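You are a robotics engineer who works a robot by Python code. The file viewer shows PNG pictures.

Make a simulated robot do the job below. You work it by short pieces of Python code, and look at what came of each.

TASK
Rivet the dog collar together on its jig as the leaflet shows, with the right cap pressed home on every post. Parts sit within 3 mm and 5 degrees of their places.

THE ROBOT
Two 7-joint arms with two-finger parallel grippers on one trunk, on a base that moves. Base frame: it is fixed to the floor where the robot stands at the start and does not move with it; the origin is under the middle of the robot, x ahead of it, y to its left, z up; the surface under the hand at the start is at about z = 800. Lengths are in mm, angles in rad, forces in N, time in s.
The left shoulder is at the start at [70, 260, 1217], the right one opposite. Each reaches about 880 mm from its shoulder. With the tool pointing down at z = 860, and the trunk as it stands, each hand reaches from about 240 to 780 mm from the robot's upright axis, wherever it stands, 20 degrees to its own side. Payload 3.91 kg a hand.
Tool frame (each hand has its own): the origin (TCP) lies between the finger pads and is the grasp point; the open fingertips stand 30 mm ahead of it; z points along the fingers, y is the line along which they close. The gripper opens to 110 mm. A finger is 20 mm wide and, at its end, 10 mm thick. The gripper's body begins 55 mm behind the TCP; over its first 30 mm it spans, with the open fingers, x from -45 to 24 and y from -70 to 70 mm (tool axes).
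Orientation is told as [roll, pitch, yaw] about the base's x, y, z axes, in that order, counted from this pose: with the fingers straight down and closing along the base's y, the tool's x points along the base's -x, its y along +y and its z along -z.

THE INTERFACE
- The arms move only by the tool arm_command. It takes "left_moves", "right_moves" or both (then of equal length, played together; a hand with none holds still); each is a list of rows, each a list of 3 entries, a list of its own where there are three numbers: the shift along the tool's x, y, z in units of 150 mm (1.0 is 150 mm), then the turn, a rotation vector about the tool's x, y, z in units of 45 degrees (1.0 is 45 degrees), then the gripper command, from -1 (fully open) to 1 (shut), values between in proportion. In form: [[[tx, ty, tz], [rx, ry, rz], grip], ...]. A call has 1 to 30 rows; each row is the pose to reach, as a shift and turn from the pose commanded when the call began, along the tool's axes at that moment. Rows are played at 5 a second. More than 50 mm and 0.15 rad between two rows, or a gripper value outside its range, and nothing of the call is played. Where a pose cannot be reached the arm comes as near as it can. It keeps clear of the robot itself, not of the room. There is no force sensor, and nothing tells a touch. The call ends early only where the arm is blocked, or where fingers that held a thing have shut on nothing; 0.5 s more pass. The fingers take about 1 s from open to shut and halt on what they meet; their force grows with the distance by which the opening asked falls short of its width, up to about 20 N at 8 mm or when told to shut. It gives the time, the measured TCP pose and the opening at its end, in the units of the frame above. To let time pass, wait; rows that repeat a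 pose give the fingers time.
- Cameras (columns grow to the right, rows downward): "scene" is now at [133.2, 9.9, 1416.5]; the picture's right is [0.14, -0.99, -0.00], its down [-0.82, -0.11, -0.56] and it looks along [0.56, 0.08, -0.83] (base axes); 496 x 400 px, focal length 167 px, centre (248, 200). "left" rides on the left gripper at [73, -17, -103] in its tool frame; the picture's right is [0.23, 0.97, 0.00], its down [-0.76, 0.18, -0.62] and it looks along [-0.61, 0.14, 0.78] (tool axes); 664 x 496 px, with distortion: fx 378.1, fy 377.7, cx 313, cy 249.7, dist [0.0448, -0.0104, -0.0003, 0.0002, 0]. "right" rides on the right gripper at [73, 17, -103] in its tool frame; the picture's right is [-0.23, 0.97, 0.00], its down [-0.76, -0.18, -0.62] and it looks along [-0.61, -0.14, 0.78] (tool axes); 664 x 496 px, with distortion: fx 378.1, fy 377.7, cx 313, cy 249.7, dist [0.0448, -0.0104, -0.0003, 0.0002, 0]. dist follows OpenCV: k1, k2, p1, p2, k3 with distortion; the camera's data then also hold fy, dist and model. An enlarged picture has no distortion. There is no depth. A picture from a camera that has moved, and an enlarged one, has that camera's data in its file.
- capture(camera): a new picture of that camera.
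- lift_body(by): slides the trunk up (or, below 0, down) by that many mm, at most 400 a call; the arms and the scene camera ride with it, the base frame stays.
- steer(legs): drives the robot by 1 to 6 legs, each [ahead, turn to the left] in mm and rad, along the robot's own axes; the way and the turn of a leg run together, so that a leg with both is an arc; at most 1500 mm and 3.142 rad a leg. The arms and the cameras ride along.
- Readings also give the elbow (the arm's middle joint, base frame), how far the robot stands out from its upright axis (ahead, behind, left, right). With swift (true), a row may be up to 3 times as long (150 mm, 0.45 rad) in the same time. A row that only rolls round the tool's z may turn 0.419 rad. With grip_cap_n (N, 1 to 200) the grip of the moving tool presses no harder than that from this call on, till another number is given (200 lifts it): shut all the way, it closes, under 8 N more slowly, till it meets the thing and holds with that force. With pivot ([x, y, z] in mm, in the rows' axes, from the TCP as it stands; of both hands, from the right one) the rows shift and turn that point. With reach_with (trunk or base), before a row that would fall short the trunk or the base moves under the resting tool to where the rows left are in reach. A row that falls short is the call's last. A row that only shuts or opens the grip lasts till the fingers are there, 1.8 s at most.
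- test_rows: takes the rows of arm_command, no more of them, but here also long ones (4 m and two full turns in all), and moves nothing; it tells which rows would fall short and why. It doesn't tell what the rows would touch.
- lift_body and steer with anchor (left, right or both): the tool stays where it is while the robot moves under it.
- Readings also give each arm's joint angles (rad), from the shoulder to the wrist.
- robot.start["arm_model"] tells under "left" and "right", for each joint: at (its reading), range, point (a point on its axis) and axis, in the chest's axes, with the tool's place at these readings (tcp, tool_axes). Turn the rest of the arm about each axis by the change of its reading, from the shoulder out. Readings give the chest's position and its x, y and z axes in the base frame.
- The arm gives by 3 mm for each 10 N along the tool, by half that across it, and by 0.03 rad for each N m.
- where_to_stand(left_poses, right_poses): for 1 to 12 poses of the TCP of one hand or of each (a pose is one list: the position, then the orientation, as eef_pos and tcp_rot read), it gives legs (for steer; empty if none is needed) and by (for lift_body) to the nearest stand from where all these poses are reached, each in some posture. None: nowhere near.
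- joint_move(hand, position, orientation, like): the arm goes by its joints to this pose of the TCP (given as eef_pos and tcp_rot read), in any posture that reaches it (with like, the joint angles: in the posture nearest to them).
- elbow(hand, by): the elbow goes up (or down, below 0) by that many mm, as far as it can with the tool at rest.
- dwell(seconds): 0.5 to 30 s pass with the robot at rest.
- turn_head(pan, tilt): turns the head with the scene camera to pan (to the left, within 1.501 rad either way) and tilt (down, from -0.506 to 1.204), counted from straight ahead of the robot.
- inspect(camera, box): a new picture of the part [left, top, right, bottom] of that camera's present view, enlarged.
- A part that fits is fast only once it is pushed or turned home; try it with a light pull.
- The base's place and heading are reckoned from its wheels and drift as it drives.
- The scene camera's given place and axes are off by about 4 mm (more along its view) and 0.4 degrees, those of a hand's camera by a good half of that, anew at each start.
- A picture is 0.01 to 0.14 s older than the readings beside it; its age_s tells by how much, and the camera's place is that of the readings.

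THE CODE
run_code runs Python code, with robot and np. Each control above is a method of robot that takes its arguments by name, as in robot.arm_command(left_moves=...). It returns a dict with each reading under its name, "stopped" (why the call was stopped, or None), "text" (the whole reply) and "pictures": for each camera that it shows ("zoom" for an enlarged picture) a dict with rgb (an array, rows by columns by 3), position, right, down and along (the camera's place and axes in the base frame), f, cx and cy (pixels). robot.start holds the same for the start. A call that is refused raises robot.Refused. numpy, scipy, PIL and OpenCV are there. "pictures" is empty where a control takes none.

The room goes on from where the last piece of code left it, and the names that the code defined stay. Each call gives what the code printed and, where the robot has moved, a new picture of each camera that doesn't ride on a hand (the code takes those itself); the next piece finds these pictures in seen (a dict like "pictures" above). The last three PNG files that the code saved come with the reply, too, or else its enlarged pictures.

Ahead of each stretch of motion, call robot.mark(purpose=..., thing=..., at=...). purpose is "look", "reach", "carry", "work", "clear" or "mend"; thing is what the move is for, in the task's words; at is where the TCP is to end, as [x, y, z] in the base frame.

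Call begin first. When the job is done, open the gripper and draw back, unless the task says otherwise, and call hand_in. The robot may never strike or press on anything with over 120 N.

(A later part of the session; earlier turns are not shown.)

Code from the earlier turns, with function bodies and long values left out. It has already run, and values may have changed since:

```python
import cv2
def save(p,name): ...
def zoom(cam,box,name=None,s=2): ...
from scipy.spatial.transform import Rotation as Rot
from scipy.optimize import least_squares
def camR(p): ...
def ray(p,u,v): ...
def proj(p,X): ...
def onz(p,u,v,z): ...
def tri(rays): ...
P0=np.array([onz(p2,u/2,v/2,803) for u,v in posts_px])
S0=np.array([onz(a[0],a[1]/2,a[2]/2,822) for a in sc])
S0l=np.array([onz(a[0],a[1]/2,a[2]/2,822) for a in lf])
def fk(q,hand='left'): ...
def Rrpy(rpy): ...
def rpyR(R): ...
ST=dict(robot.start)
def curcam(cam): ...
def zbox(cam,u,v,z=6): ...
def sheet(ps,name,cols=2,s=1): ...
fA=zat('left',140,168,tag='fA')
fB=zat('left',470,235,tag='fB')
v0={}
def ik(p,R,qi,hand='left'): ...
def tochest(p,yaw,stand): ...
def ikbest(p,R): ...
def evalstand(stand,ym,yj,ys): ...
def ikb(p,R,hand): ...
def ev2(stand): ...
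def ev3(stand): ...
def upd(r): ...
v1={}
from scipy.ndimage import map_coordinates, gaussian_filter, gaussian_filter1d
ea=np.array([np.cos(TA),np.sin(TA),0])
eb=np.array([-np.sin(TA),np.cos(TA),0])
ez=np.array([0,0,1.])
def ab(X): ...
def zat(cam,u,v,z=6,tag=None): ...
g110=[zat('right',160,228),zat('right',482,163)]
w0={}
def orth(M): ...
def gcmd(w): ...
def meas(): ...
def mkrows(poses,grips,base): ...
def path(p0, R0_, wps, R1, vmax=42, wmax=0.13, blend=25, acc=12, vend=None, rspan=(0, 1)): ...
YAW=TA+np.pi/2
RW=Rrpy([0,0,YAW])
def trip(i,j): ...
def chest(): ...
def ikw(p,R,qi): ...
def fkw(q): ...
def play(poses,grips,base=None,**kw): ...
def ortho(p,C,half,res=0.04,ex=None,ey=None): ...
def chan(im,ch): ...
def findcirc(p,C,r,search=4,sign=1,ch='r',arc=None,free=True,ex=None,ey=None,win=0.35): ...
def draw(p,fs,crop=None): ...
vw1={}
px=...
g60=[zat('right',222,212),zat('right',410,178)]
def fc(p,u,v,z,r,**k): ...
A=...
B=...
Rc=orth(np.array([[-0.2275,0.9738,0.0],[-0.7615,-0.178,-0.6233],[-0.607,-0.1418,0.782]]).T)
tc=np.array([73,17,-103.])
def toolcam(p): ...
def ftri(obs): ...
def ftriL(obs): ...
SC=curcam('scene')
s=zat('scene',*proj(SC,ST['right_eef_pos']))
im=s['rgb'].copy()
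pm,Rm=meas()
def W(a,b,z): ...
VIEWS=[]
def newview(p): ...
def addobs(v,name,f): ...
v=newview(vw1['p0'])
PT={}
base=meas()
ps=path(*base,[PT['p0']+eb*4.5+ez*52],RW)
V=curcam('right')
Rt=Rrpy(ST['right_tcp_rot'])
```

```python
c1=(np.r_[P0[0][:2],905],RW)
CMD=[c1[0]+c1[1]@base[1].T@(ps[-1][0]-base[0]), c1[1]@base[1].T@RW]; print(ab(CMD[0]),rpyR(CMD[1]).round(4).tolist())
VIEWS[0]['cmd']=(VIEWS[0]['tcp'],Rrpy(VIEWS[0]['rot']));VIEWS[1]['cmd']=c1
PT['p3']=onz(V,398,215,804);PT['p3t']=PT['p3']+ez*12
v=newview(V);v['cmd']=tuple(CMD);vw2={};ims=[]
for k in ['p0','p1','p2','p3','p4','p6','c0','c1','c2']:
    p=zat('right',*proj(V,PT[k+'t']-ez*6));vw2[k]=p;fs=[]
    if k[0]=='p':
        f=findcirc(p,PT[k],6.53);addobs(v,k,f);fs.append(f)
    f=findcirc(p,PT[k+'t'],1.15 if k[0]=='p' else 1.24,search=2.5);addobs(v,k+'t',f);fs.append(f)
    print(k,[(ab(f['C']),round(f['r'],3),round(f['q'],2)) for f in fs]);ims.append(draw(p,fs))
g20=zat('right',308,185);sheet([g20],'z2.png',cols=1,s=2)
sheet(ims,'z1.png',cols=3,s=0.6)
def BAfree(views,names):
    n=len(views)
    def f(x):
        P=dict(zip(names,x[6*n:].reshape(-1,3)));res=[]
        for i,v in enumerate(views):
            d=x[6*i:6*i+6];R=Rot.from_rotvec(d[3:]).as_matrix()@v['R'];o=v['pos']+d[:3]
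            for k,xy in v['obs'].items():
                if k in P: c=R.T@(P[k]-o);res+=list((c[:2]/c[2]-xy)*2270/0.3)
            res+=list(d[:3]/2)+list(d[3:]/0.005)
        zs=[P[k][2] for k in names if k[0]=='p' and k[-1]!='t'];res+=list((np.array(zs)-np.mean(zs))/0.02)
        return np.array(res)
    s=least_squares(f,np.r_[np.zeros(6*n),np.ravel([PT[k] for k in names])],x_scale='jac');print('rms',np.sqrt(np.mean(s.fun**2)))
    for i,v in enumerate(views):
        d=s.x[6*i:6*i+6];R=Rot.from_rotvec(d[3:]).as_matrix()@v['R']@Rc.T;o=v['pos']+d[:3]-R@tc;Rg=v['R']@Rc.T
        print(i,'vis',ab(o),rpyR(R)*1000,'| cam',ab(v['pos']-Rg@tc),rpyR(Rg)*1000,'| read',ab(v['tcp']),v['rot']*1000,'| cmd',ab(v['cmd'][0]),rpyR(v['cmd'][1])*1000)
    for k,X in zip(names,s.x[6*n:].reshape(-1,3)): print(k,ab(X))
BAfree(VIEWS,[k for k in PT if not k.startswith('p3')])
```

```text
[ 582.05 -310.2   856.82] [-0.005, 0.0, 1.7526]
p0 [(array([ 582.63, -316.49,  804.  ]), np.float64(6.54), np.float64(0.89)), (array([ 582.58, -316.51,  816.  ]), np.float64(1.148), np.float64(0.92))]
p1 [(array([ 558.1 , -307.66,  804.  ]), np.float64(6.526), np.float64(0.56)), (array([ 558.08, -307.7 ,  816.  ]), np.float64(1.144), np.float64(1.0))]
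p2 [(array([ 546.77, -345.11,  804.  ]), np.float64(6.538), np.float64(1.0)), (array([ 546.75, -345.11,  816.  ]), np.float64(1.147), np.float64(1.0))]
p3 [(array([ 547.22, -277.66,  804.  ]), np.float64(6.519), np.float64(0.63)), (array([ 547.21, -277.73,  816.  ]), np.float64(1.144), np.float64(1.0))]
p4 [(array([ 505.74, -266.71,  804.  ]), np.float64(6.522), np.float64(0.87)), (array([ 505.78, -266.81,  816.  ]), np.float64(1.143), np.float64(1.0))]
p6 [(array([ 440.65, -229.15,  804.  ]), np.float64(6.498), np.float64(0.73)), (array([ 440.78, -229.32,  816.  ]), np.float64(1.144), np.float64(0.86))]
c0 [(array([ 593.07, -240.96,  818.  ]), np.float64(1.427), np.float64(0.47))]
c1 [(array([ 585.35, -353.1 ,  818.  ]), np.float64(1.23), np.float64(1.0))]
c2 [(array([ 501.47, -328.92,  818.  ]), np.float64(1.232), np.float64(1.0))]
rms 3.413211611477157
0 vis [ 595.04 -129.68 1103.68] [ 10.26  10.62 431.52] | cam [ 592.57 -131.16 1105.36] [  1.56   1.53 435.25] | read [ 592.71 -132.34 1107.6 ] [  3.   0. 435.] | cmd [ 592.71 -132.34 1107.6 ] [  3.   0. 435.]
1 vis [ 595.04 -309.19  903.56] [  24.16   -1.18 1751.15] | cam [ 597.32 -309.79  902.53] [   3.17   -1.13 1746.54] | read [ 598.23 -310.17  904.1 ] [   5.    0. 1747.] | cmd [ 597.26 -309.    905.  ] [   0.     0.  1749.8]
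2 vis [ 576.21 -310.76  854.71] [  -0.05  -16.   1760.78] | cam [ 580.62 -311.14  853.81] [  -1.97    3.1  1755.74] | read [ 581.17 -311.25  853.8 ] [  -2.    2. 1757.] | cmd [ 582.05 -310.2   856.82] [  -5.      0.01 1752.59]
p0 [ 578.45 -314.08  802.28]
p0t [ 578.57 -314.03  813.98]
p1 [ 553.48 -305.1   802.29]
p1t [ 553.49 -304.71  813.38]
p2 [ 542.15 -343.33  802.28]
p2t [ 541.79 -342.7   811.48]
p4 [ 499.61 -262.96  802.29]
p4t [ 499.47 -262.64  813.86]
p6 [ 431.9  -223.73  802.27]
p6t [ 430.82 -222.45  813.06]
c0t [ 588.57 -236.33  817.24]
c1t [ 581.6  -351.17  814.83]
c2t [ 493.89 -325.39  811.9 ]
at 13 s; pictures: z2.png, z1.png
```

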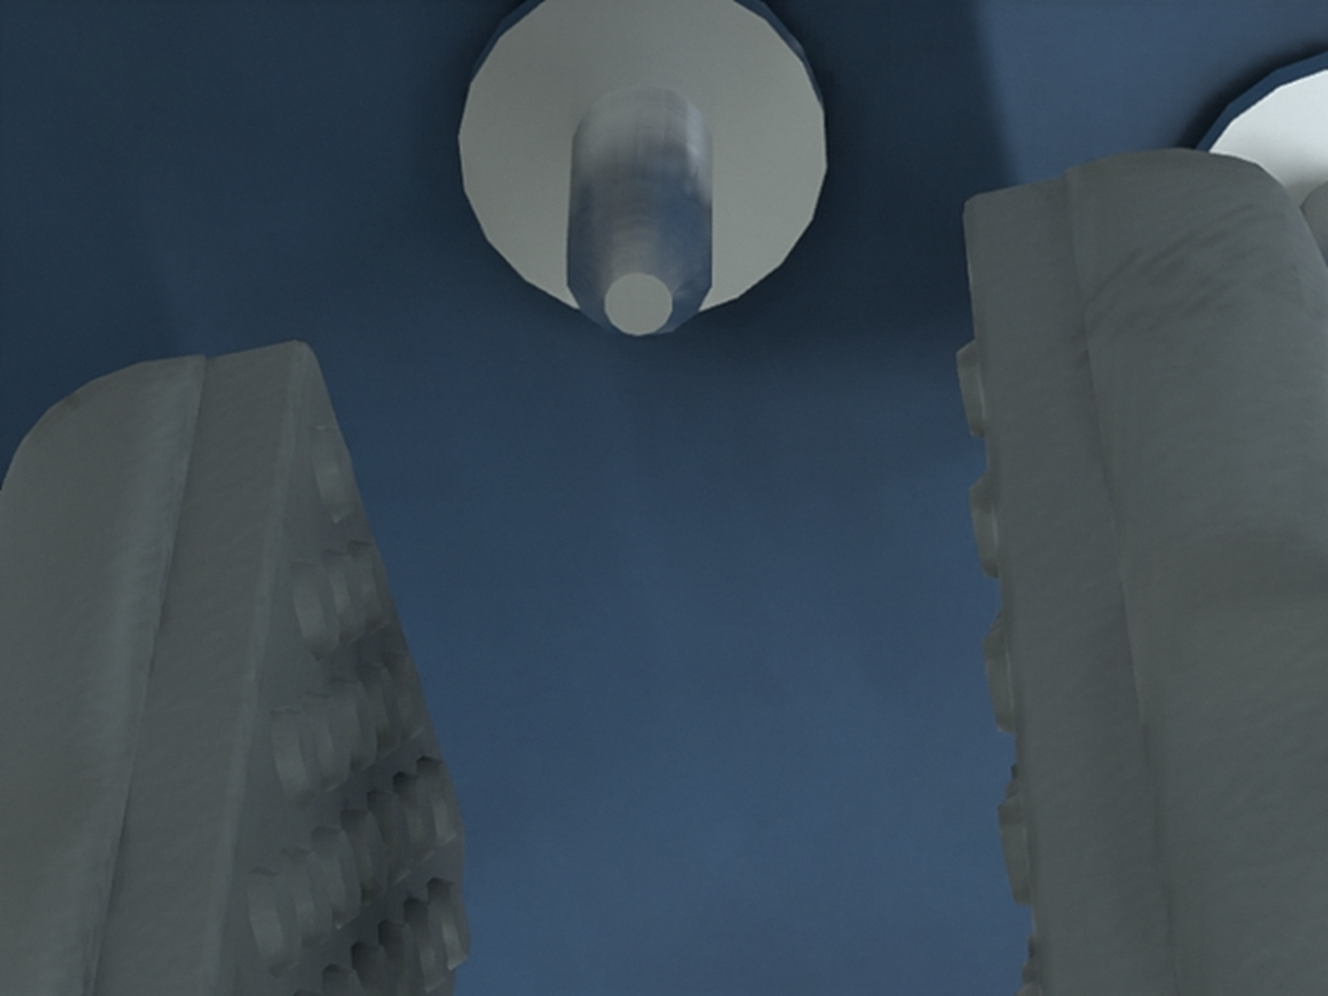

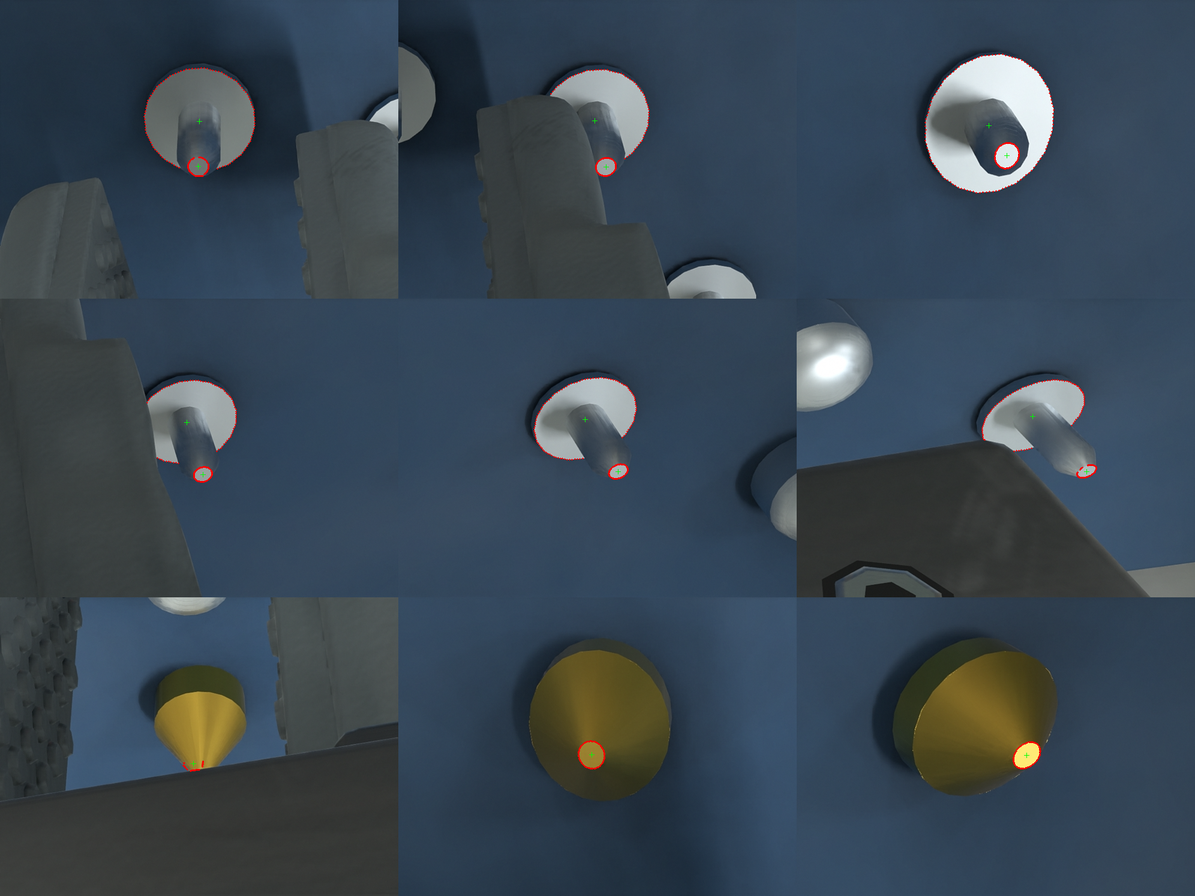

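```python
del VIEWS[2]['obs']['c0t']; del VIEWS[2]['rad']['c0t']
def cls(k): return k[0]+k[2:]     # class = common height
def BAfree(views,verbose=True,sp=2,sr=0.005):
    n=len(views);names=sorted({k for v in views for k in v['obs']});objs=sorted({k[:2] for k in names});cl=sorted({cls(k) for k in names})
    x0=np.r_[np.zeros(6*n),np.ravel([PT[[k for k in names if k[:2]==o][0]][:2] for o in objs]),[PT[[k for k in names if cls(k)==c][0]][2] for c in cl],0]
    def pts(x): return {k:np.r_[x[6*n+2*objs.index(k[:2]):][:2],x[6*n+2*len(objs)+cl.index(cls(k))]] for k in names}
    def f(x):
        P=pts(x);res=[x[-1]/0.005]
        for i,v in enumerate(views):
            d=x[6*i:6*i+6];R=Rot.from_rotvec(d[3:]).as_matrix()@v['R'];o=v['pos']+d[:3]
            for k,xy in v['obs'].items():
                c=R.T@(P[k]-o);res+=list((c[:2]/c[2]*(1+x[-1])-xy)*2270/0.3)
            res+=list(d[:3]/sp)+list(d[3:]/sr)
        return np.array(res)
    s=least_squares(f,x0,x_scale='jac',loss='soft_l1',f_scale=2);print('rms',np.sqrt(np.mean(s.fun**2)),'max',np.abs(s.fun).max(),'df',s.x[-1])
    for i,v in enumerate(views):
        d=s.x[6*i:6*i+6];v['Rv']=Rot.from_rotvec(d[3:]).as_matrix()@v['R'];v['ov']=v['pos']+d[:3];R=v['Rv']@Rc.T;o=v['ov']-R@tc;Rg=v['R']@Rc.T
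        if verbose: print(i,'vis',ab(o),rpyR(R)*1000,'|cam',ab(v['pos']-Rg@tc-o),(rpyR(Rg)-rpyR(R))*1000,'|read',ab(v['tcp']-o),(v['rot']-rpyR(R))*1000,'|cmd',ab(v['cmd'][0]-o),(rpyR(v['cmd'][1])-rpyR(R))*1000)
    return pts(s.x)
Pn=BAfree(VIEWS)
for k in Pn: print(k,ab(Pn[k]))
print([[round(v['rad'][k]*(v['ov'][2]-Pn[k][2]),3) for k in v['rad'] if cls(k)=='p'] for v in VIEWS])
FO=dict(notch=[(g110[0],342,54,-1),(g110[1],901-664,53,1),(g60[0],324,77,-1),(g60[1],908-664,56,1),(g20,207/2,355/2,-1),(g20,1065/2,168/2,1)],
 near=[(g110[0],392,48,-1),(g110[1],842-664,68,1),(g60[0],374,70,-1),(g60[1],852-664,71,1),(g20,307/2,340/2,-1),(g20,965/2,196/2,1)],
 far=[(g110[0],514,277,-1),(g110[1],839-664,345,1),(g60[0],474,305,-1),(g20,467/2,850/2,-1)])
def ffit(yoff=None):
    def f(x):
        F=dict(notch=x[0:3],near=x[3:6],far=np.r_[x[6],x[4],x[5]]);res=[]
        for k in FO:
            for p,u,v_,s in FO[k]:
                wi={109.6:0,60.4:1,19.7:2}[p['w']]
                X=np.array([F[k][0],s*(F[k][1]+(p['w']+x[11+wi])/2),F[k][2]]);X=Rot.from_rotvec(x[8:11]).apply(X-[0,0,30])+[0,x[7],30]
                res+=list((proj(toolcam(p),X)-[u,v_])/(1 if k=='notch' else 2))
        return np.r_[res,x[8:11]/0.005,x[11:14]/0.2]
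    s=least_squares(f,[10,3,30,10,0,30,-10,0,0,0,0,0,0,0]);print(s.x,s.x[8:11]*1000,np.sqrt(np.diag(np.linalg.inv(s.jac.T@s.jac))),np.abs(s.fun).max())
ffit()
```

```text
rms 0.28374200205042066 max 0.7065209490398329 df 0.0006228255967546038
0 vis [ 593.54 -130.84 1105.56] [  2.66  -1.41 435.13] |cam [-0.98 -0.32 -0.2 ] [-1.11  2.94  0.12] |read [-0.84 -1.51  2.04] [ 0.34  1.41 -0.13] |cmd [-0.84 -1.51  2.04] [ 0.34  1.41 -0.13]
1 vis [ 596.53 -310.01  902.66] [   5.27   -2.63 1747.46] |cam [ 0.78  0.22 -0.14] [-2.11  1.49 -0.92] |read [ 1.7  -0.16  1.44] [-0.27  2.63 -0.46] |cmd [0.72 1.01 2.34] [-5.27  2.63  2.34]
2 vis [ 580.08 -310.56  853.93] [   1.02   -0.12 1756.12] |cam [ 0.54 -0.58 -0.12] [-2.99  3.22 -0.38] |read [ 1.09 -0.68 -0.13] [-3.02  2.12  0.88] |cmd [1.97 0.37 2.9 ] [-6.02  0.14 -3.53]
c0t [ 591.44 -238.8   819.17]
c1t [ 584.55 -352.63  819.17]
c2t [ 501.27 -328.59  819.17]
p0 [ 581.81 -316.22  805.21]
p0t [ 581.81 -316.22  816.99]
p1 [ 557.48 -307.42  805.21]
p1t [ 557.48 -307.42  816.99]
p2 [ 546.23 -344.64  805.21]
p2t [ 546.23 -344.64  816.99]
p3 [ 546.65 -277.55  805.21]
p3t [ 546.65 -277.55  816.99]
p4 [ 505.37 -266.57  805.21]
p4t [ 505.37 -266.57  816.99]
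p6 [ 440.36 -228.91  805.21]
p6t [ 440.36 -228.91  816.99]
[[np.float64(6.511)], [np.float64(6.5), np.float64(6.49), np.float64(6.493), np.float64(6.486), np.float64(6.478)], [np.float64(6.486), np.float64(6.471), np.float64(6.483), np.float64(6.465), np.float64(6.467), np.float64(6.444)]]
[10.57  4.   29.65 10.19  0.73 30.   -9.02 -0.67  0.    0.    0.    0.14 -0.3   0.17] [2.75 0.75 2.51] [0.21 0.14 0.45 0.24 0.14 0.49 0.31 0.06 0.   0.   0.   0.19 0.13 0.18] 4.448490337153373
at 13 s; pictures: none, as the robot has not moved
```

```python
PT.update(Pn)
RAD={'p':6.49,'pt':1.14,'ct':1.23}
def setpose(p,o,R):
    q=dict(p);q['position']=np.array(o);q['right'],q['down'],q['along']=R.T;return q
def toolpose(v): R=v['Rv']@Rc.T; return v['ov']-R@tc,R
def visible(V,X,m=4):
    u,v=proj(V,X)
    if (X-V['position'])@V['along']<50 or not(m<u<664-m and m<v<356-u*0.158-m): return False
    w=ST['right_gripper_width']/2;T=toolcam(V)
    for s in(-1,1):
        c=np.array([[x,s*(w+y)-0.67,z] for x in(-9.3,10.5) for y,z in[(0,30),(9,30),(0,-55),(14,-55),(14,-2)]])
        if cv2.pointPolygonTest(cv2.convexHull(proj(T,c).astype(np.float32)),(float(u),float(v)),True)>-m: return False
    return True
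DR=[np.eye(3)]
def pnp(v,P,sp=1.5,sr=0.003):
    ks=list(v['obs']);Rp=v['R']@DR[0]
    def f(d):
        R=Rot.from_rotvec(d[3:]).as_matrix()@Rp;o=v['pos']+d[:3];res=[]
        for k in ks: c=R.T@(P[k]-o);res+=list((c[:2]/c[2]-v['obs'][k])*2270/0.4)
        return np.r_[res,d[:3]/sp,d[3:]/sr]
    s=least_squares(f,np.zeros(6),x_scale='jac',loss='soft_l1',f_scale=2);d=s.x
    v['Rv']=Rot.from_rotvec(d[3:]).as_matrix()@Rp;v['ov']=v['pos']+d[:3]
    e=np.abs(s.fun[:-6]).reshape(-1,2).max(1)*0.4 if ks else np.zeros(1)
    if e.max()>3 and len(ks)>3:
        k=ks[e.argmax()];print('drop',k,e.max());del v['obs'][k];return pnp(v,P,sp,sr)
    v['err']=e.max()
DR[0]=Rot.from_matrix([v['R'].T@v['Rv'] for v in VIEWS]).mean().as_matrix()
GONE=set()
def loc(maxn=7,show=None,names=None):
    V=curcam('right');v=newview(V);v['cmd']=tuple(CMD);Rp=v['R']@DR[0];V=setpose(V,v['pos'],Rp);pics={};dr={}
    ks=[k for k in (names or PT) if k[:2] not in GONE and k not in GONE and visible(V,PT[k])]
    ks.sort(key=lambda k:np.linalg.norm(PT[k]-ST['right_eef_pos']))
    for k in ks:
        if k[:2] not in pics:
            if len(pics)>=maxn: continue
            pics[k[:2]]=setpose(zat('right',*proj(V,PT[k])),v['pos'],Rp)
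        p=pics[k[:2]];r=RAD[cls(k)];f=findcirc(p,PT[k],r,search=3)
        if f and f['q']>(0.55 if r>3 else 0.8) and abs(f['r']-r)<0.1: addobs(v,k,f);dr.setdefault(k[:2],[]).append(f)
    pnp(v,PT);o,R=toolpose(v);v['V']=setpose(V,v['ov'],v['Rv'])
    print('loc',ab(o),(rpyR(R)-[0,0,YAW])*1000,'n',len(v['obs']),'err px %.2f'%v['err'],'read-vis',ab(v['tcp']-o),'cam-vis',ab(v['pos']-Rp@Rc.T@tc-o))
    if show: sheet([draw(pics[k],dr.get(k,[])) for k in pics],show,cols=3,s=0.6)
    return v
def zv(v,X,z=6): return setpose(zat('right',*proj(v['V'],X),z),v['ov'],v['Rv'])
_play=play
def play(poses,grips,base=None,**kw):
    base=base or tuple(CMD);T=CMD[1]@base[1].T
    new=[CMD[0]+T@(poses[-1][0]-base[0]),orth(T@poses[-1][1])]
    r=_play(poses,grips,base,**kw);CMD[:]=new;return r
def tcpfor(X,off,R=None): R=RW if R is None else R; return np.asarray(X)-R@np.array(off)
GY=-0.67
base=toolpose(VIEWS[2]);tg=tcpfor(PT['p0'],[5,GY,32.3],base[1])
play(path(*base,[tg],base[1],acc=6),gcmd(20),base)
v=loc();print('target',ab(tg));o,R=toolpose(v);print('post in tool',R.T@(PT['p0']-o))
sheet([zv(v,PT['p0'])],'z1.png',cols=1,s=1.5)
```

```text
t 13.7 abz [ 580.65 -311.87  839.3 ] err [-0.49 -0.64  1.78] rot [-0.002, 0.002, 1.757] w 19.7 q [ 1.83  1.63 -2.24  1.92 -1.18 -0.16  0.87] ch [7.0, 5.8, 1218.1] ["right joints allow a turn about the tool's z of: [2.094, -3.84]"]
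loc [ 580.36 -310.86  839.17] [ 0.5  -0.2   6.39] n 10 err px 0.18 read-vis [ 0.3  -1.01  0.13] cam-vis [ 0.15 -0.35 -0.02]
target [ 581.14 -311.22  837.52]
post in tool [ 5.37 -1.44 33.95]
at 14 s; pictures: scene, z1.png
```

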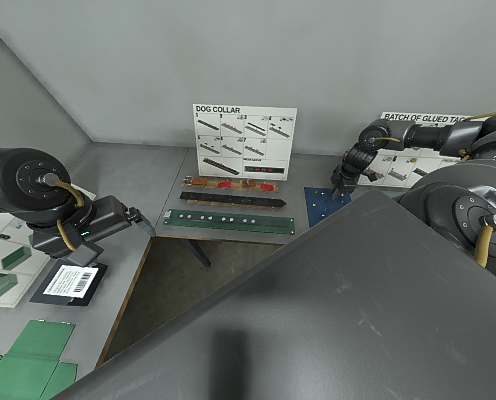

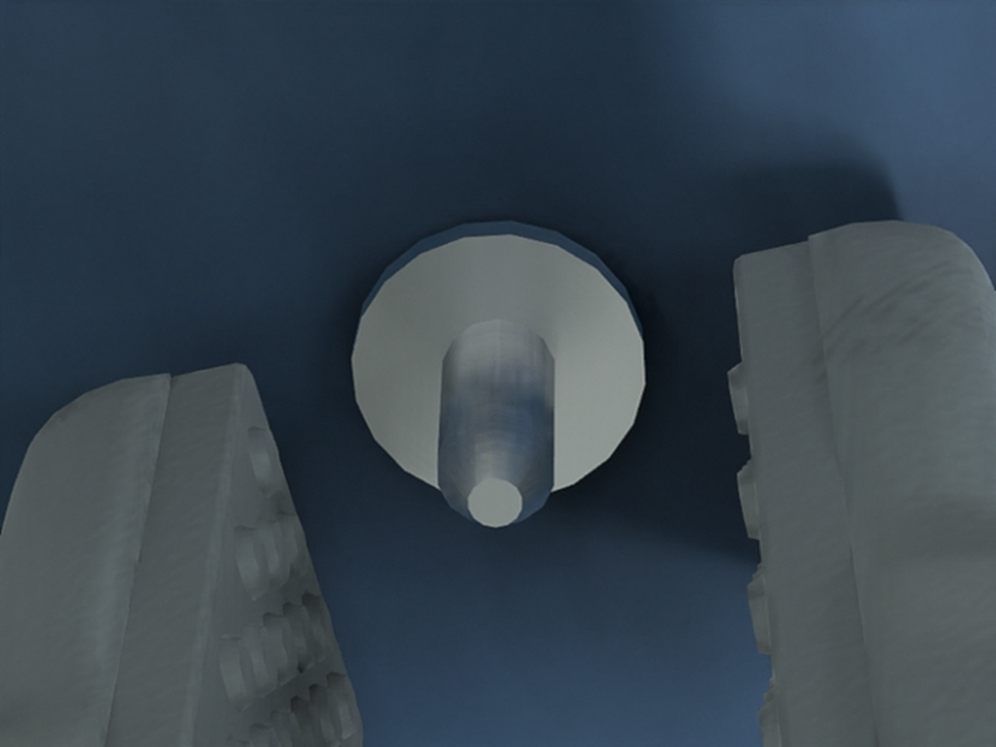

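```python
base=toolpose(v);tg=tcpfor(PT['p0'],[5.2,GY,32.4],base[1])
play([(tg,base[1])]*2,[gcmd(14),1],base)
GONE.add('p0')
v=loc();print('target',ab(tg));o,R=toolpose(v);print('post in tool',R.T@(PT['p0']-o))
p=zv(v,PT['p0']);f=findcirc(p,PT['p0'],6.49,search=2,arc=[215,325],free=False);ft=findcirc(p,PT['p0t'],1.14,search=2,free=False)
print(ab(f['C']),f['q'],R.T@(f['C']-o));print(ab(ft['C']),ft['q'],R.T@(ft['C']-o))
sheet([draw(p,[f,ft])],'z1.png',cols=1,s=1.5)
```

```text
t 14.3 abz [ 582.91 -311.77  837.4 ] err [ 1.78 -0.74 -0.22] rot [-0.001, 0.002, 1.757] w 3.6 q [ 1.83  1.63 -2.25  1.91 -1.17 -0.15  0.87] ch [7.1, 5.8, 1218.1] ["right joints allow a turn about the tool's z of: [2.094, -3.84]"]
loc [ 581.48 -311.1   836.79] [ 2.38 -0.14  6.96] n 10 err px 0.21 read-vis [ 1.43 -0.66  0.61] cam-vis [-0.33  0.3  -0.36]
target [ 581.12 -311.03  837.62]
post in tool [ 5.12 -0.37 31.58]
[ 582.04 -316.67  805.21] 0.8909090909090909 [ 5.57 -0.6  31.58]
[ 582.24 -316.    816.99] 0.3416666666666667 [ 4.9  -0.77 19.8 ]
at 14 s; pictures: scene, z1.png
```

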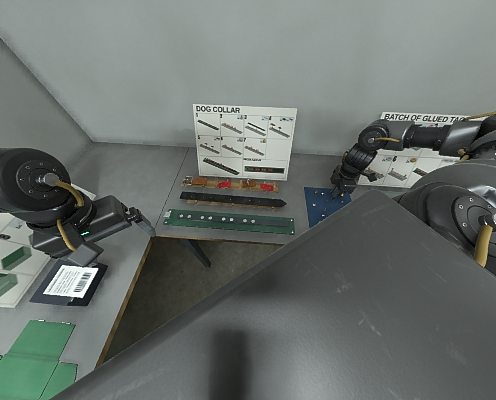

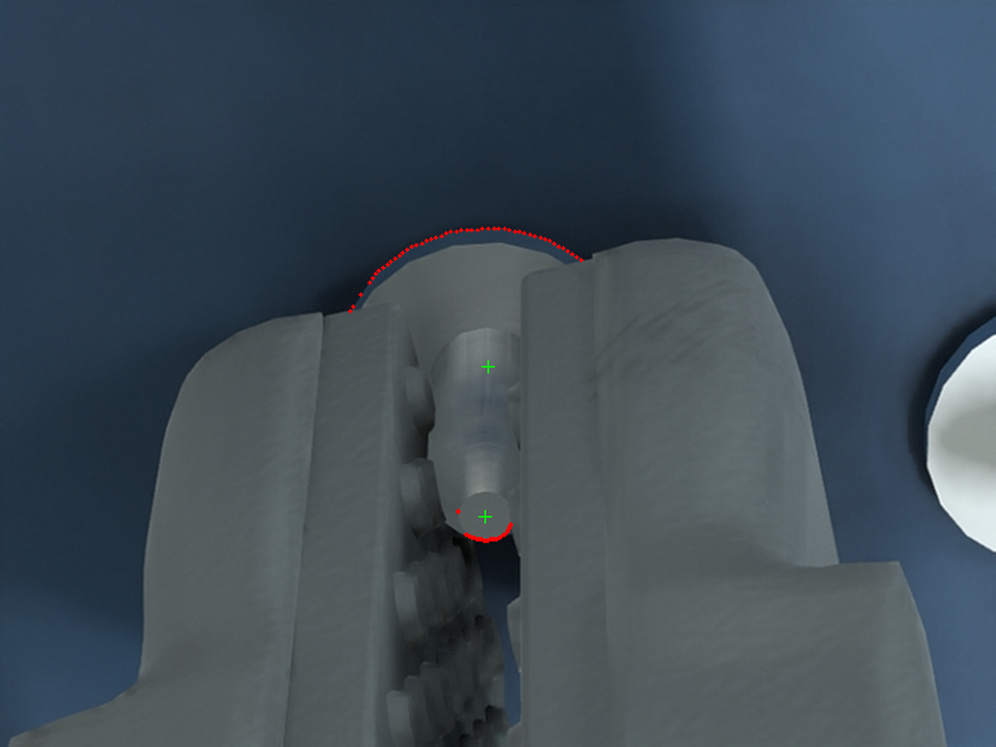

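```python
HELD=np.array([4.9,-0.77,31.58])
SC=curcam('scene')
for k in ['p4','p3','c0t']:
    s=zat('scene',*proj(SC,PT[k]));f=findcirc(s,PT[k],6.5,search=9,win=0.8);print(k,ab(f['C']-PT[k]),f['r'])
ims=[];S1=[]
for i in range(8):
    s=zat('scene',*proj(SC,S0[i]));f=findcirc(s,S0[i]+ez*1-ea*5,6.8,search=13,win=0.8);print(i,ab(f['C']),f['r']);ims.append(draw(s,[f]));S1.append(f['C'])
sheet(ims[::2],'z1.png')
```

```text
p4 [ 7.06 -1.52  0.  ] 6.602678308304686
p3 [ 8.05 -1.52  0.  ] 6.69225413774794
c0t [0.39 4.22 0.  ] 6.642073085861475
0 [429.2  327.64 823.  ] 6.585166886839662
1 [429.02 295.6  823.  ] 6.5948874193955085
2 [428.21 241.84 823.  ] 6.491542688048562
3 [427.72 209.41 823.  ] 6.46262578731923
4 [427.05 155.83 823.  ] 6.512846653005928
5 [426.69 123.5  823.  ] 6.553916216638959
6 [425.88  69.98 823.  ] 6.631151378340239
7 [425.44  37.64 823.  ] 6.549830929779299
at 14 s; pictures: z1.png
```

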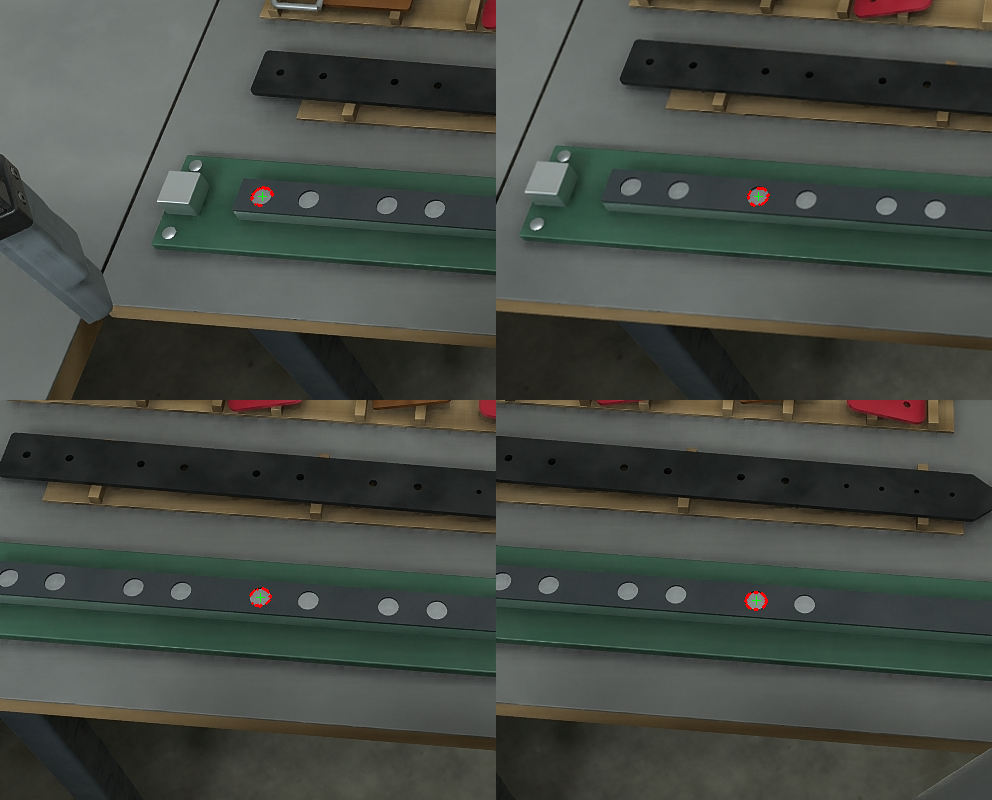

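```python
S1=np.array(S1)-ea*7.5+eb*1.5
robot.mark(purpose='carry',thing='post',at=[*map(float,S1[0][:2]),855])
base=toolpose(v)
ps=path(*base,[base[0]+ez*50,W(470,-90,900),W(442,130,900)],RW,blend=40)
print(len(ps),robot.test_rows(right_moves=mkrows(ps,[1]*len(ps),base))['text'])
play(ps,1,base)
V=curcam('right');save(V,'z1.png')
```

```text
16 every row is in reach
t 18.7 abz [442.3  128.81 900.5 ] err [ 0.3  -1.19  0.5 ] rot [-0.008, 0.003, 1.745] w 3.6 q [ 1.72  0.35 -1.99  2.09 -1.19 -0.07  2.32] ch [6.9, 5.2, 1217.4] ["right joints allow a turn about the tool's z of: [0.698, -5.411]"]
at 19 s; pictures: scene, z1.png
```

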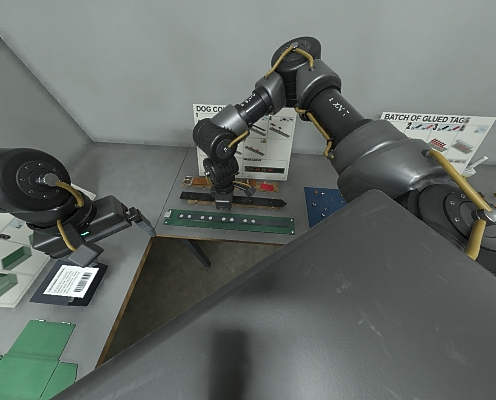

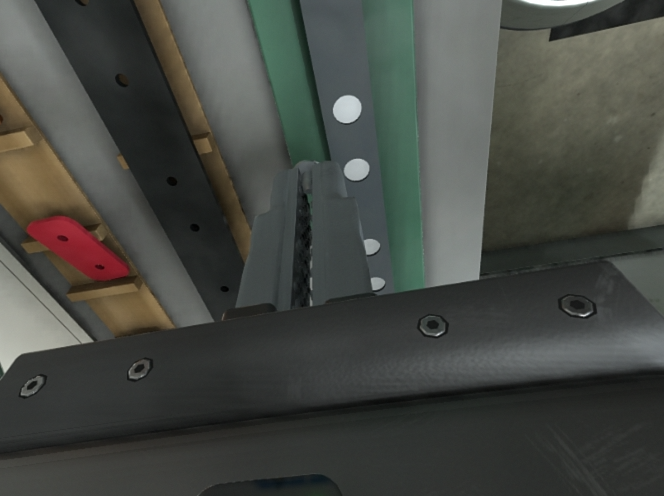

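```python
vj1=newview(V);vj1['cmd']=tuple(CMD);vj1['ov']=vj1['pos'];vj1['Rv']=vj1['R']@DR[0];vj1['V']=setpose(V,vj1['ov'],vj1['Rv'])
def zp(v,u,v_,z=6): return setpose(zat('right',u,v_,z),v['ov'],v['Rv'])
j1={k:zp(vj1,*uv) for k,uv in dict(s5=(347,109),s4=(345,172),s32=(372,265),h5=(122,80),h4=(172,181),h32=(195,228),h1=(224,289),tabB=(78,250),top=(335,40)).items()}
for k,uv,z in [('s5',(347,109),823),('s4',(357,170),823),('h',(122,80),820),('h',(172,181),820),('h',(195,228),820),('h',(224,289),820)]: print(k,ab(onz(vj1['V'],*uv,z)))
sheet([j1[k] for k in ['s5','s4','s32','h5']],'z1.png');sheet([j1[k] for k in ['h4','h32','tabB','top']],'z2.png')
```

```text
s5 [423.   117.61 823.  ]
s4 [423.38 149.42 823.  ]
h [519.53  83.2  820.  ]
h [521.26 134.66 820.  ]
h [522.35 166.1  820.  ]
h [524.53 217.12 820.  ]
at 19 s; pictures: z1.png, z2.png
```

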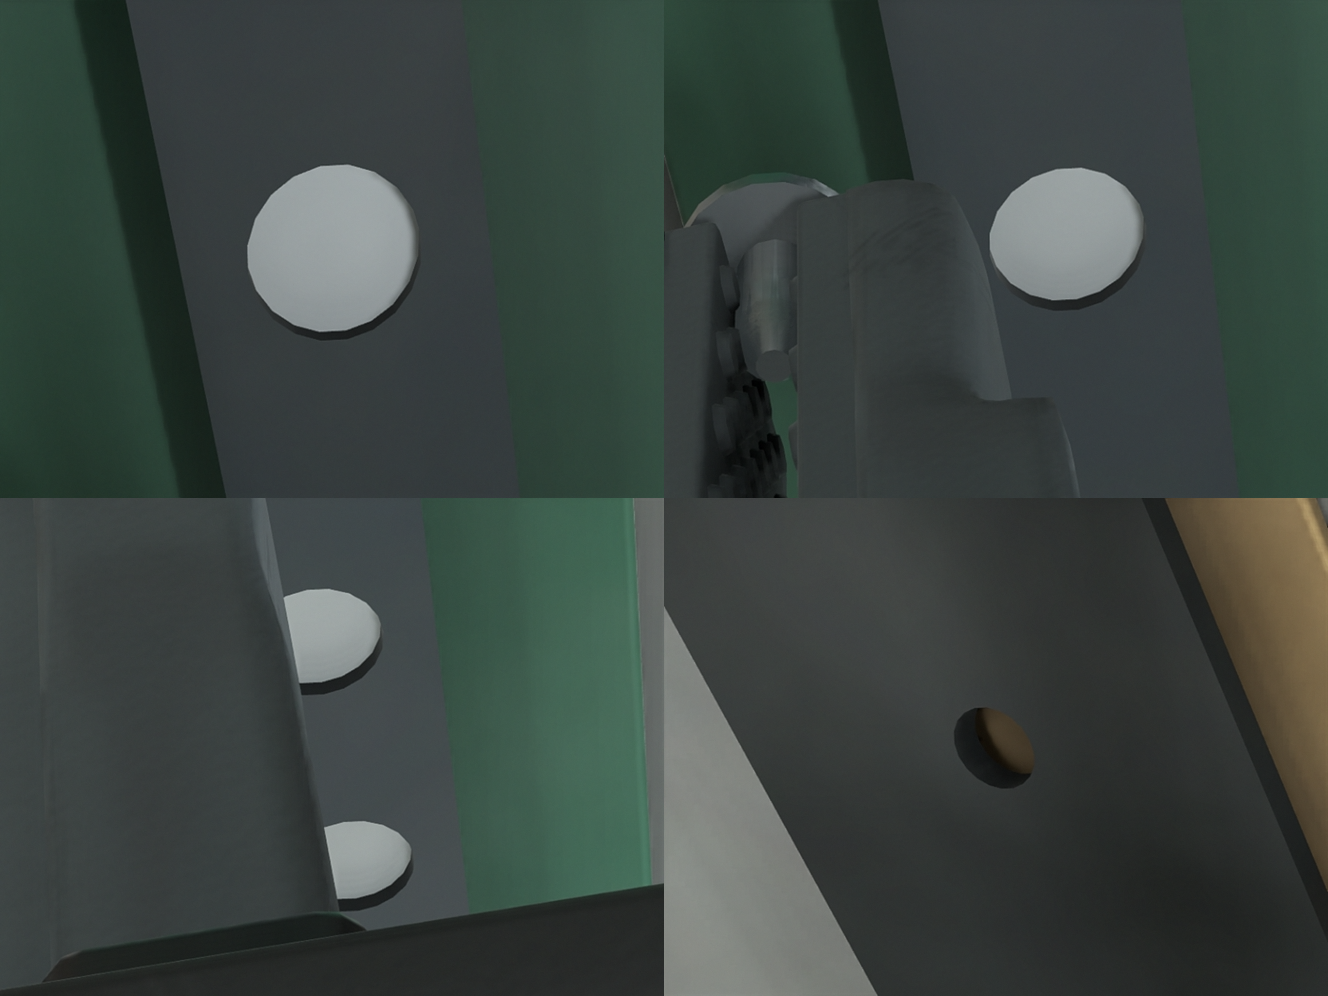

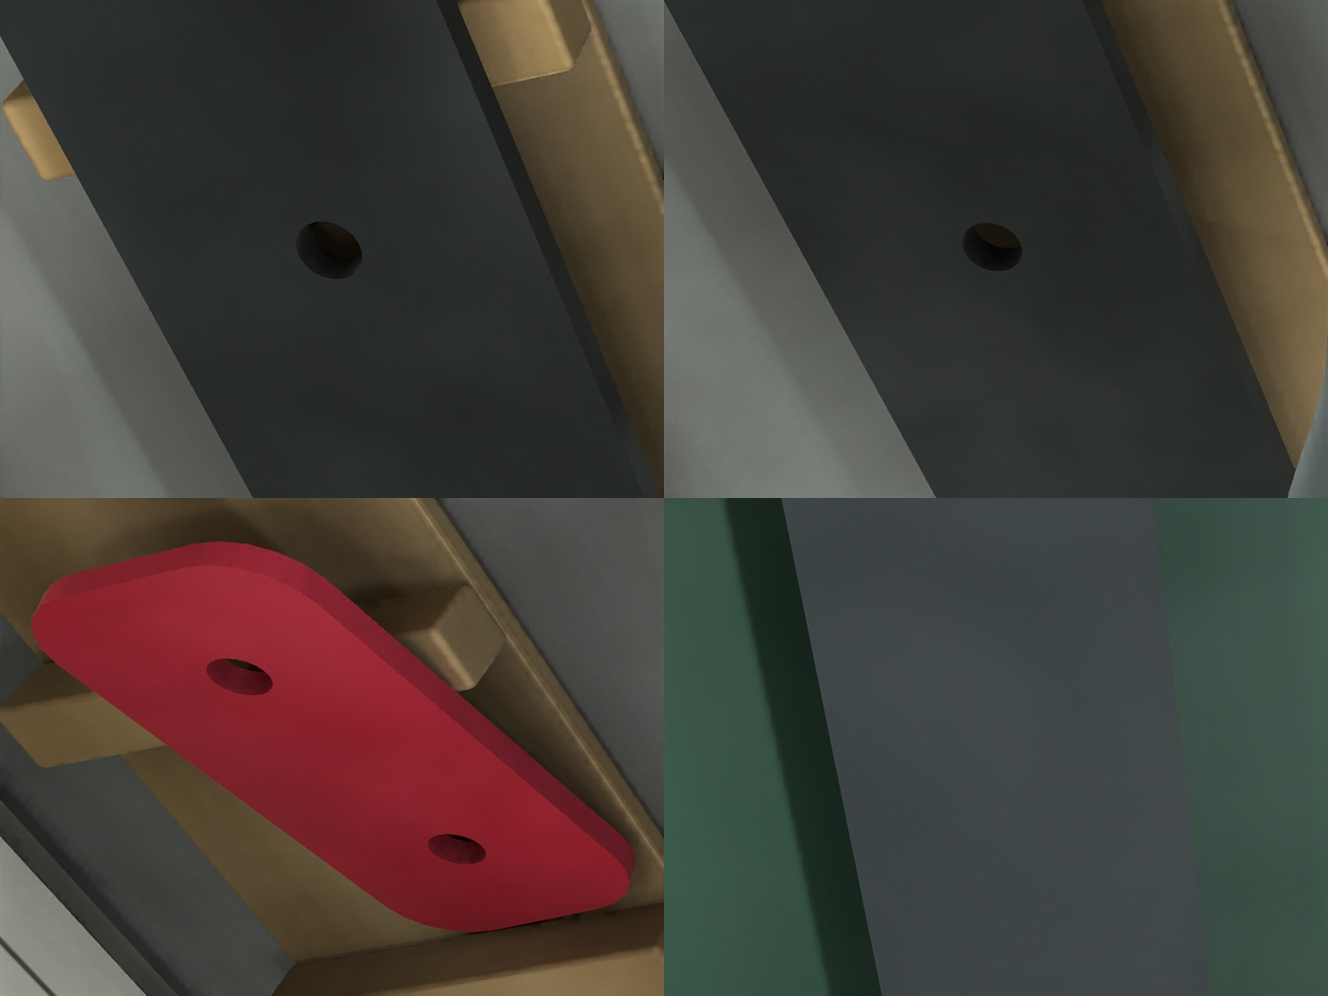

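```python
def edgepts(p,C,r,th,sign,ch='r',win=0.3,ex=None,ey=None,sm=4,rel=0.25):
    ex=ea if ex is None else ex; ey=eb if ey is None else ey
    key='_G'+ch
    if key not in p: p[key]=gaussian_filter(chan(p['rgb'],ch),0.7)
    G=p[key];n=int(win*100);ds=np.linspace(-win,win,2*n+1);dirs=np.cos(th)[:,None]*ex+np.sin(th)[:,None]*ey
    uv=proj(p,C+(r+ds)[None,:,None]*dirs[:,None,:]);pr=map_coordinates(G,[uv[...,1],uv[...,0]],order=1,mode='nearest')
    gr=gaussian_filter1d(pr,sm,axis=1,order=1);gr=np.abs(gr) if sign==0 else -sign*gr;k=gr.argmax(1);st=gr.max(1)
    ok=(k>2)&(k<2*n-2)&(st>rel*np.percentile(st,80))&(uv[:,n,0]>2)&(uv[:,n,1]>2)&(uv[:,n,0]<G.shape[1]-3)&(uv[:,n,1]<G.shape[0]-3)
    return (C+(r+ds[k])[:,None]*dirs)[ok]
def pocket(p,C,r=6.85,dep=1.3,free=True,search=4,vis=None):
    C=np.array(C,float);d=ab(C-p['position']);az=np.arctan2(d[1],d[0])
    if search:
        f=findcirc(p,C,r,search=search,arc=[np.degrees(az)+100,np.degrees(az)+260],free=False)
        if f is None: return None
        C=f['C']
    for it in range(2):
        E1=edgepts(p,C,r,az+np.radians(np.arange(100,260,2.)),1);E2=edgepts(p,C,r,az+np.radians(np.arange(-50,50,2.)),-1,win=0.25)
        E3=edgepts(p,C-ez*dep,r,az+np.radians(np.arange(-80,80,2.)),1)
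        if vis: E1,E2,E3=[E[[bool(vis(x)) for x in E]] if len(E) else E for E in (E1,E2,E3)]
        if not free: E2=E2[:0]
        o=p['position']
        def f(x):
            rr,dd=(x[2],x[3]) if free else (r,dep)
            F=o+(E3-o)*((o[2]-C[2]+dd)/(o[2]-C[2]+dep))
            return np.linalg.norm(np.r_[E1,E2,F][:,:2]-x[:2],axis=1)-rr
        if len(E1)+len(E3)<20: return None
        s=least_squares(f,[*C[:2],r,dep],loss='cauchy',f_scale=0.05);C=np.r_[s.x[:2],C[2]]
        if free: r,dep=s.x[2:]
    inl=np.abs(s.fun)<0.1
    return dict(C=C,r=r,dep=dep,q=inl.sum()/(210 if free else 160),uv=proj(p,C),E=proj(p,np.r_[E1,E2,E3][inl]),p=p)
ims=[]
for k,pk,X in [('s5','s5',W(423,117.6,823)),('s4','s4',W(423.4,149.6,823)),('s3','s32',W(424,202.5,823)),('s2','s32',W(424.4,234.5,823))]:
    f=pocket(j1[pk],X);print(k,ab(f['C']),f['r'],f['dep'],f['q']);ims.append(draw(j1[pk],[f]));addobs(vj1,k,f)
sheet(ims,'z1.png')
for vv in (v0,v1):
    Cs=[]
    for i in range(8):
        f=pocket(vv['s%d'%i],S0l[i],search=12);Cs.append(f['C']);print(i,ab(f['C']),round(f['r'],3),round(f['dep'],2),round(f['q'],2))
    print(np.linalg.norm(np.diff(Cs,axis=0),axis=1))
```

```text
s5 [422.96 118.18 823.  ] 6.7241625889196674 1.9126758820749714 0.9523809523809523
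s4 [423.56 149.78 823.  ] 6.731331469504811 1.9340842321882847 1.0
s3 [424.59 202.03 823.  ] 6.733412381767786 1.8178791646938945 0.6428571428571429
s2 [425.17 233.58 823.  ] 6.7193435810303885 1.7150124422575057 0.5095238095238095
0 [421.89 328.69 822.  ] 6.806 1.86 1.0
1 [421.93 296.65 822.  ] 6.817 1.88 1.0
2 [421.97 243.7  822.  ] 6.812 1.87 1.0
3 [421.99 211.68 822.  ] 6.819 1.89 1.0
4 [422.04 158.72 822.  ] 6.828 1.9 1.0
5 [422.03 126.7  822.  ] 6.815 1.85 1.0
6 [422.16  73.69 822.  ] 6.83 1.89 1.0
7 [422.17  41.68 822.  ] 6.821 1.82 1.0
[32.04 52.95 32.02 52.96 32.02 53.01 32.02]
0 [423.19 323.94 822.  ] 6.808 1.86 1.0
1 [422.97 291.98 822.  ] 6.822 1.9 1.0
2 [422.6  239.01 822.  ] 6.824 1.88 1.0
3 [422.31 206.98 822.  ] 6.822 1.88 1.0
4 [421.91 153.99 822.  ] 6.827 1.85 0.99
5 [421.7  121.94 822.  ] 6.831 1.9 1.0
6 [421.27  68.94 822.  ] 6.827 1.87 1.0
7 [421.05  36.9  822.  ] 6.82 1.86 1.0
[31.96 52.97 32.03 53.   32.05 53.01 32.04]
at 19 s; pictures: z1.png
```

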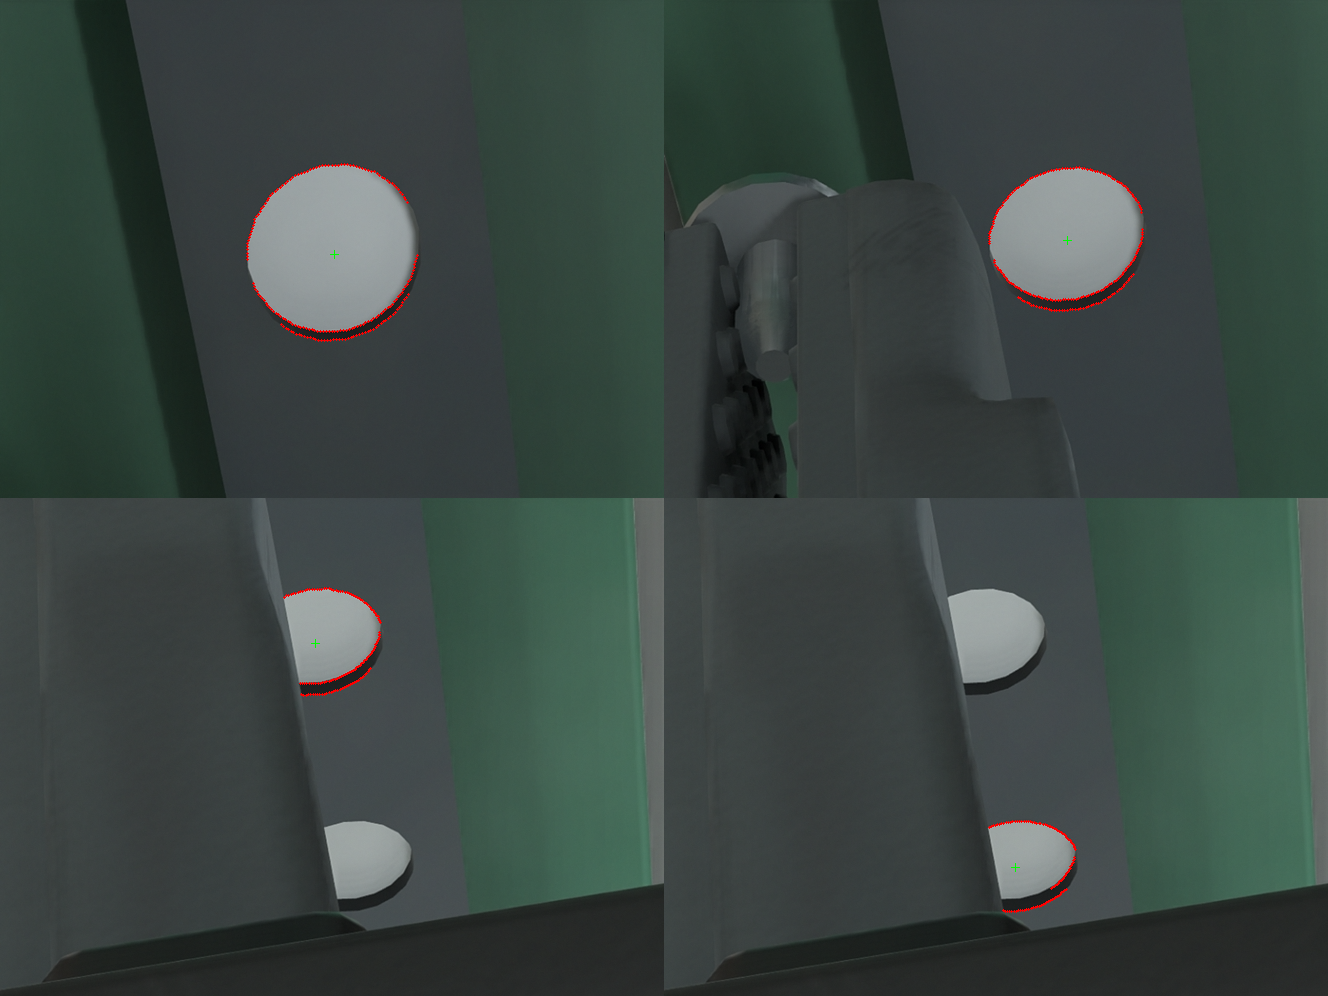

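```python
_chan=chan
def chan(im,ch):
    if ch=='gr': im=im.astype(np.float32); return (im[...,1]-0.5*(im[...,0]+im[...,2]))
    if ch=='m': return im.astype(np.float32).mean(-1)
    return _chan(im,ch)
def linepts(p,A,B,nrm,sign,ch,win=0.8,step=0.3,sm=4,rel=0.3):
    key='_G'+ch
    if key not in p: p[key]=gaussian_filter(chan(p['rgb'],ch),0.9)
    G=p[key];n=int(win*50);ds=np.linspace(-win,win,2*n+1);X=A+(B-A)*np.linspace(0,1,int(np.linalg.norm(B-A)/step))[:,None]
    X=X[(X-p['position'])@p['along']>30]
    c=proj(p,X);m=(c[:,0]>15)&(c[:,1]>8)&(c[:,0]<G.shape[1]-15)&(c[:,1]<G.shape[0]-8);X=X[m]
    if len(X)<3: return X[:0]
    uv=proj(p,X[:,None,:]+ds[None,:,None]*nrm);pr=map_coordinates(G,[uv[...,1],uv[...,0]],order=1,mode='nearest')
    gr=gaussian_filter1d(pr,sm,axis=1,order=1);gr=np.abs(gr) if sign==0 else -sign*gr;k=gr.argmax(1);st=gr.max(1);ok=(k>1)&(k<2*n-1)&(st>rel*np.percentile(st,80))
    return (X+ds[k][:,None]*nrm)[ok]
SB=-np.array([0,32,85,117,170,202,255,287.])
o=vj1['ov'];Q={k:onz(dict(vj1['V'],dist=np.zeros(5),f=1,fy=1,cx=0,cy=0),*xy,823) for k,xy in vj1['obs'].items()}
sc_=117/np.linalg.norm(Q['s2']-Q['s5']);Q={k:o+(X-o)*sc_ for k,X in Q.items()}
jb=(Q['s2']-Q['s5'])/117;ja=np.cross(jb,ez);J0=Q['s5']+202*jb;ZJ=J0[2];print(ab(J0),ab(jb)*1000,np.linalg.norm(Q['s4']-Q['s5']))
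SK=[J0+jb*s for s in SB]
def jig(X): X=np.asarray(X)-J0; return np.stack([X@ja,X@jb,X@ez],-1)
for k in ['top','s5','s4','s32']:
    for s in(-1,1):
        E=jig(linepts(j1[k],J0+ja*12*s,J0+ja*12*s-jb*400,ja*s,-1,'gr',win=1.5))
        if len(E): print(k,s,np.median(E,0),np.std(E[:,0]).round(3),len(E))
JYAW=np.arctan2(jb[1],jb[0]);RJ=Rrpy([0,0,JYAW]);print(JYAW)
base=toolpose(vj1);tg=tcpfor(SK[0]+ez*9,HELD,RJ)
ps=path(*base,[tg+ez*18-jb*25,tg],RJ,vend=6);play(ps+ps[-1:],1,base)
V=curcam('right');save(V,'z1.png')
```

```text
[426.81 320.99 820.53] [ 19.14 999.82   0.  ] 32.03593921784182
top -1 [ -12.1  -227.48    0.  ] 0.012 104
top 1 [  12.06 -232.73    0.  ] 0.015 103
s5 -1 [ -12.06 -198.65    0.  ] 0.014 128
s5 1 [  12.06 -203.75    0.  ] 0.019 128
s4 -1 [ -12.08 -164.86    0.  ] 0.014 159
s4 1 [  12.06 -186.04    0.  ] 0.02 52
s32 -1 [ -12.08 -103.3     0.  ] 0.014 189
s32 1 [  11.94 -102.25    0.  ] 0.883 228
1.730653022559112
t 21.2 abz [428.59 327.12 860.6 ] err [ 2.46  1.21 -0.51] rot [-0.007, -0.002, 1.732] w 3.6 q [ 1.61 -0.13 -2.01  1.26 -1.16  0.15  2.06] ch [7.0, 5.5, 1217.6] ["right joints allow a turn about the tool's z of: [1.047, -5.411]"]
at 21 s; pictures: scene, z1.png
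```

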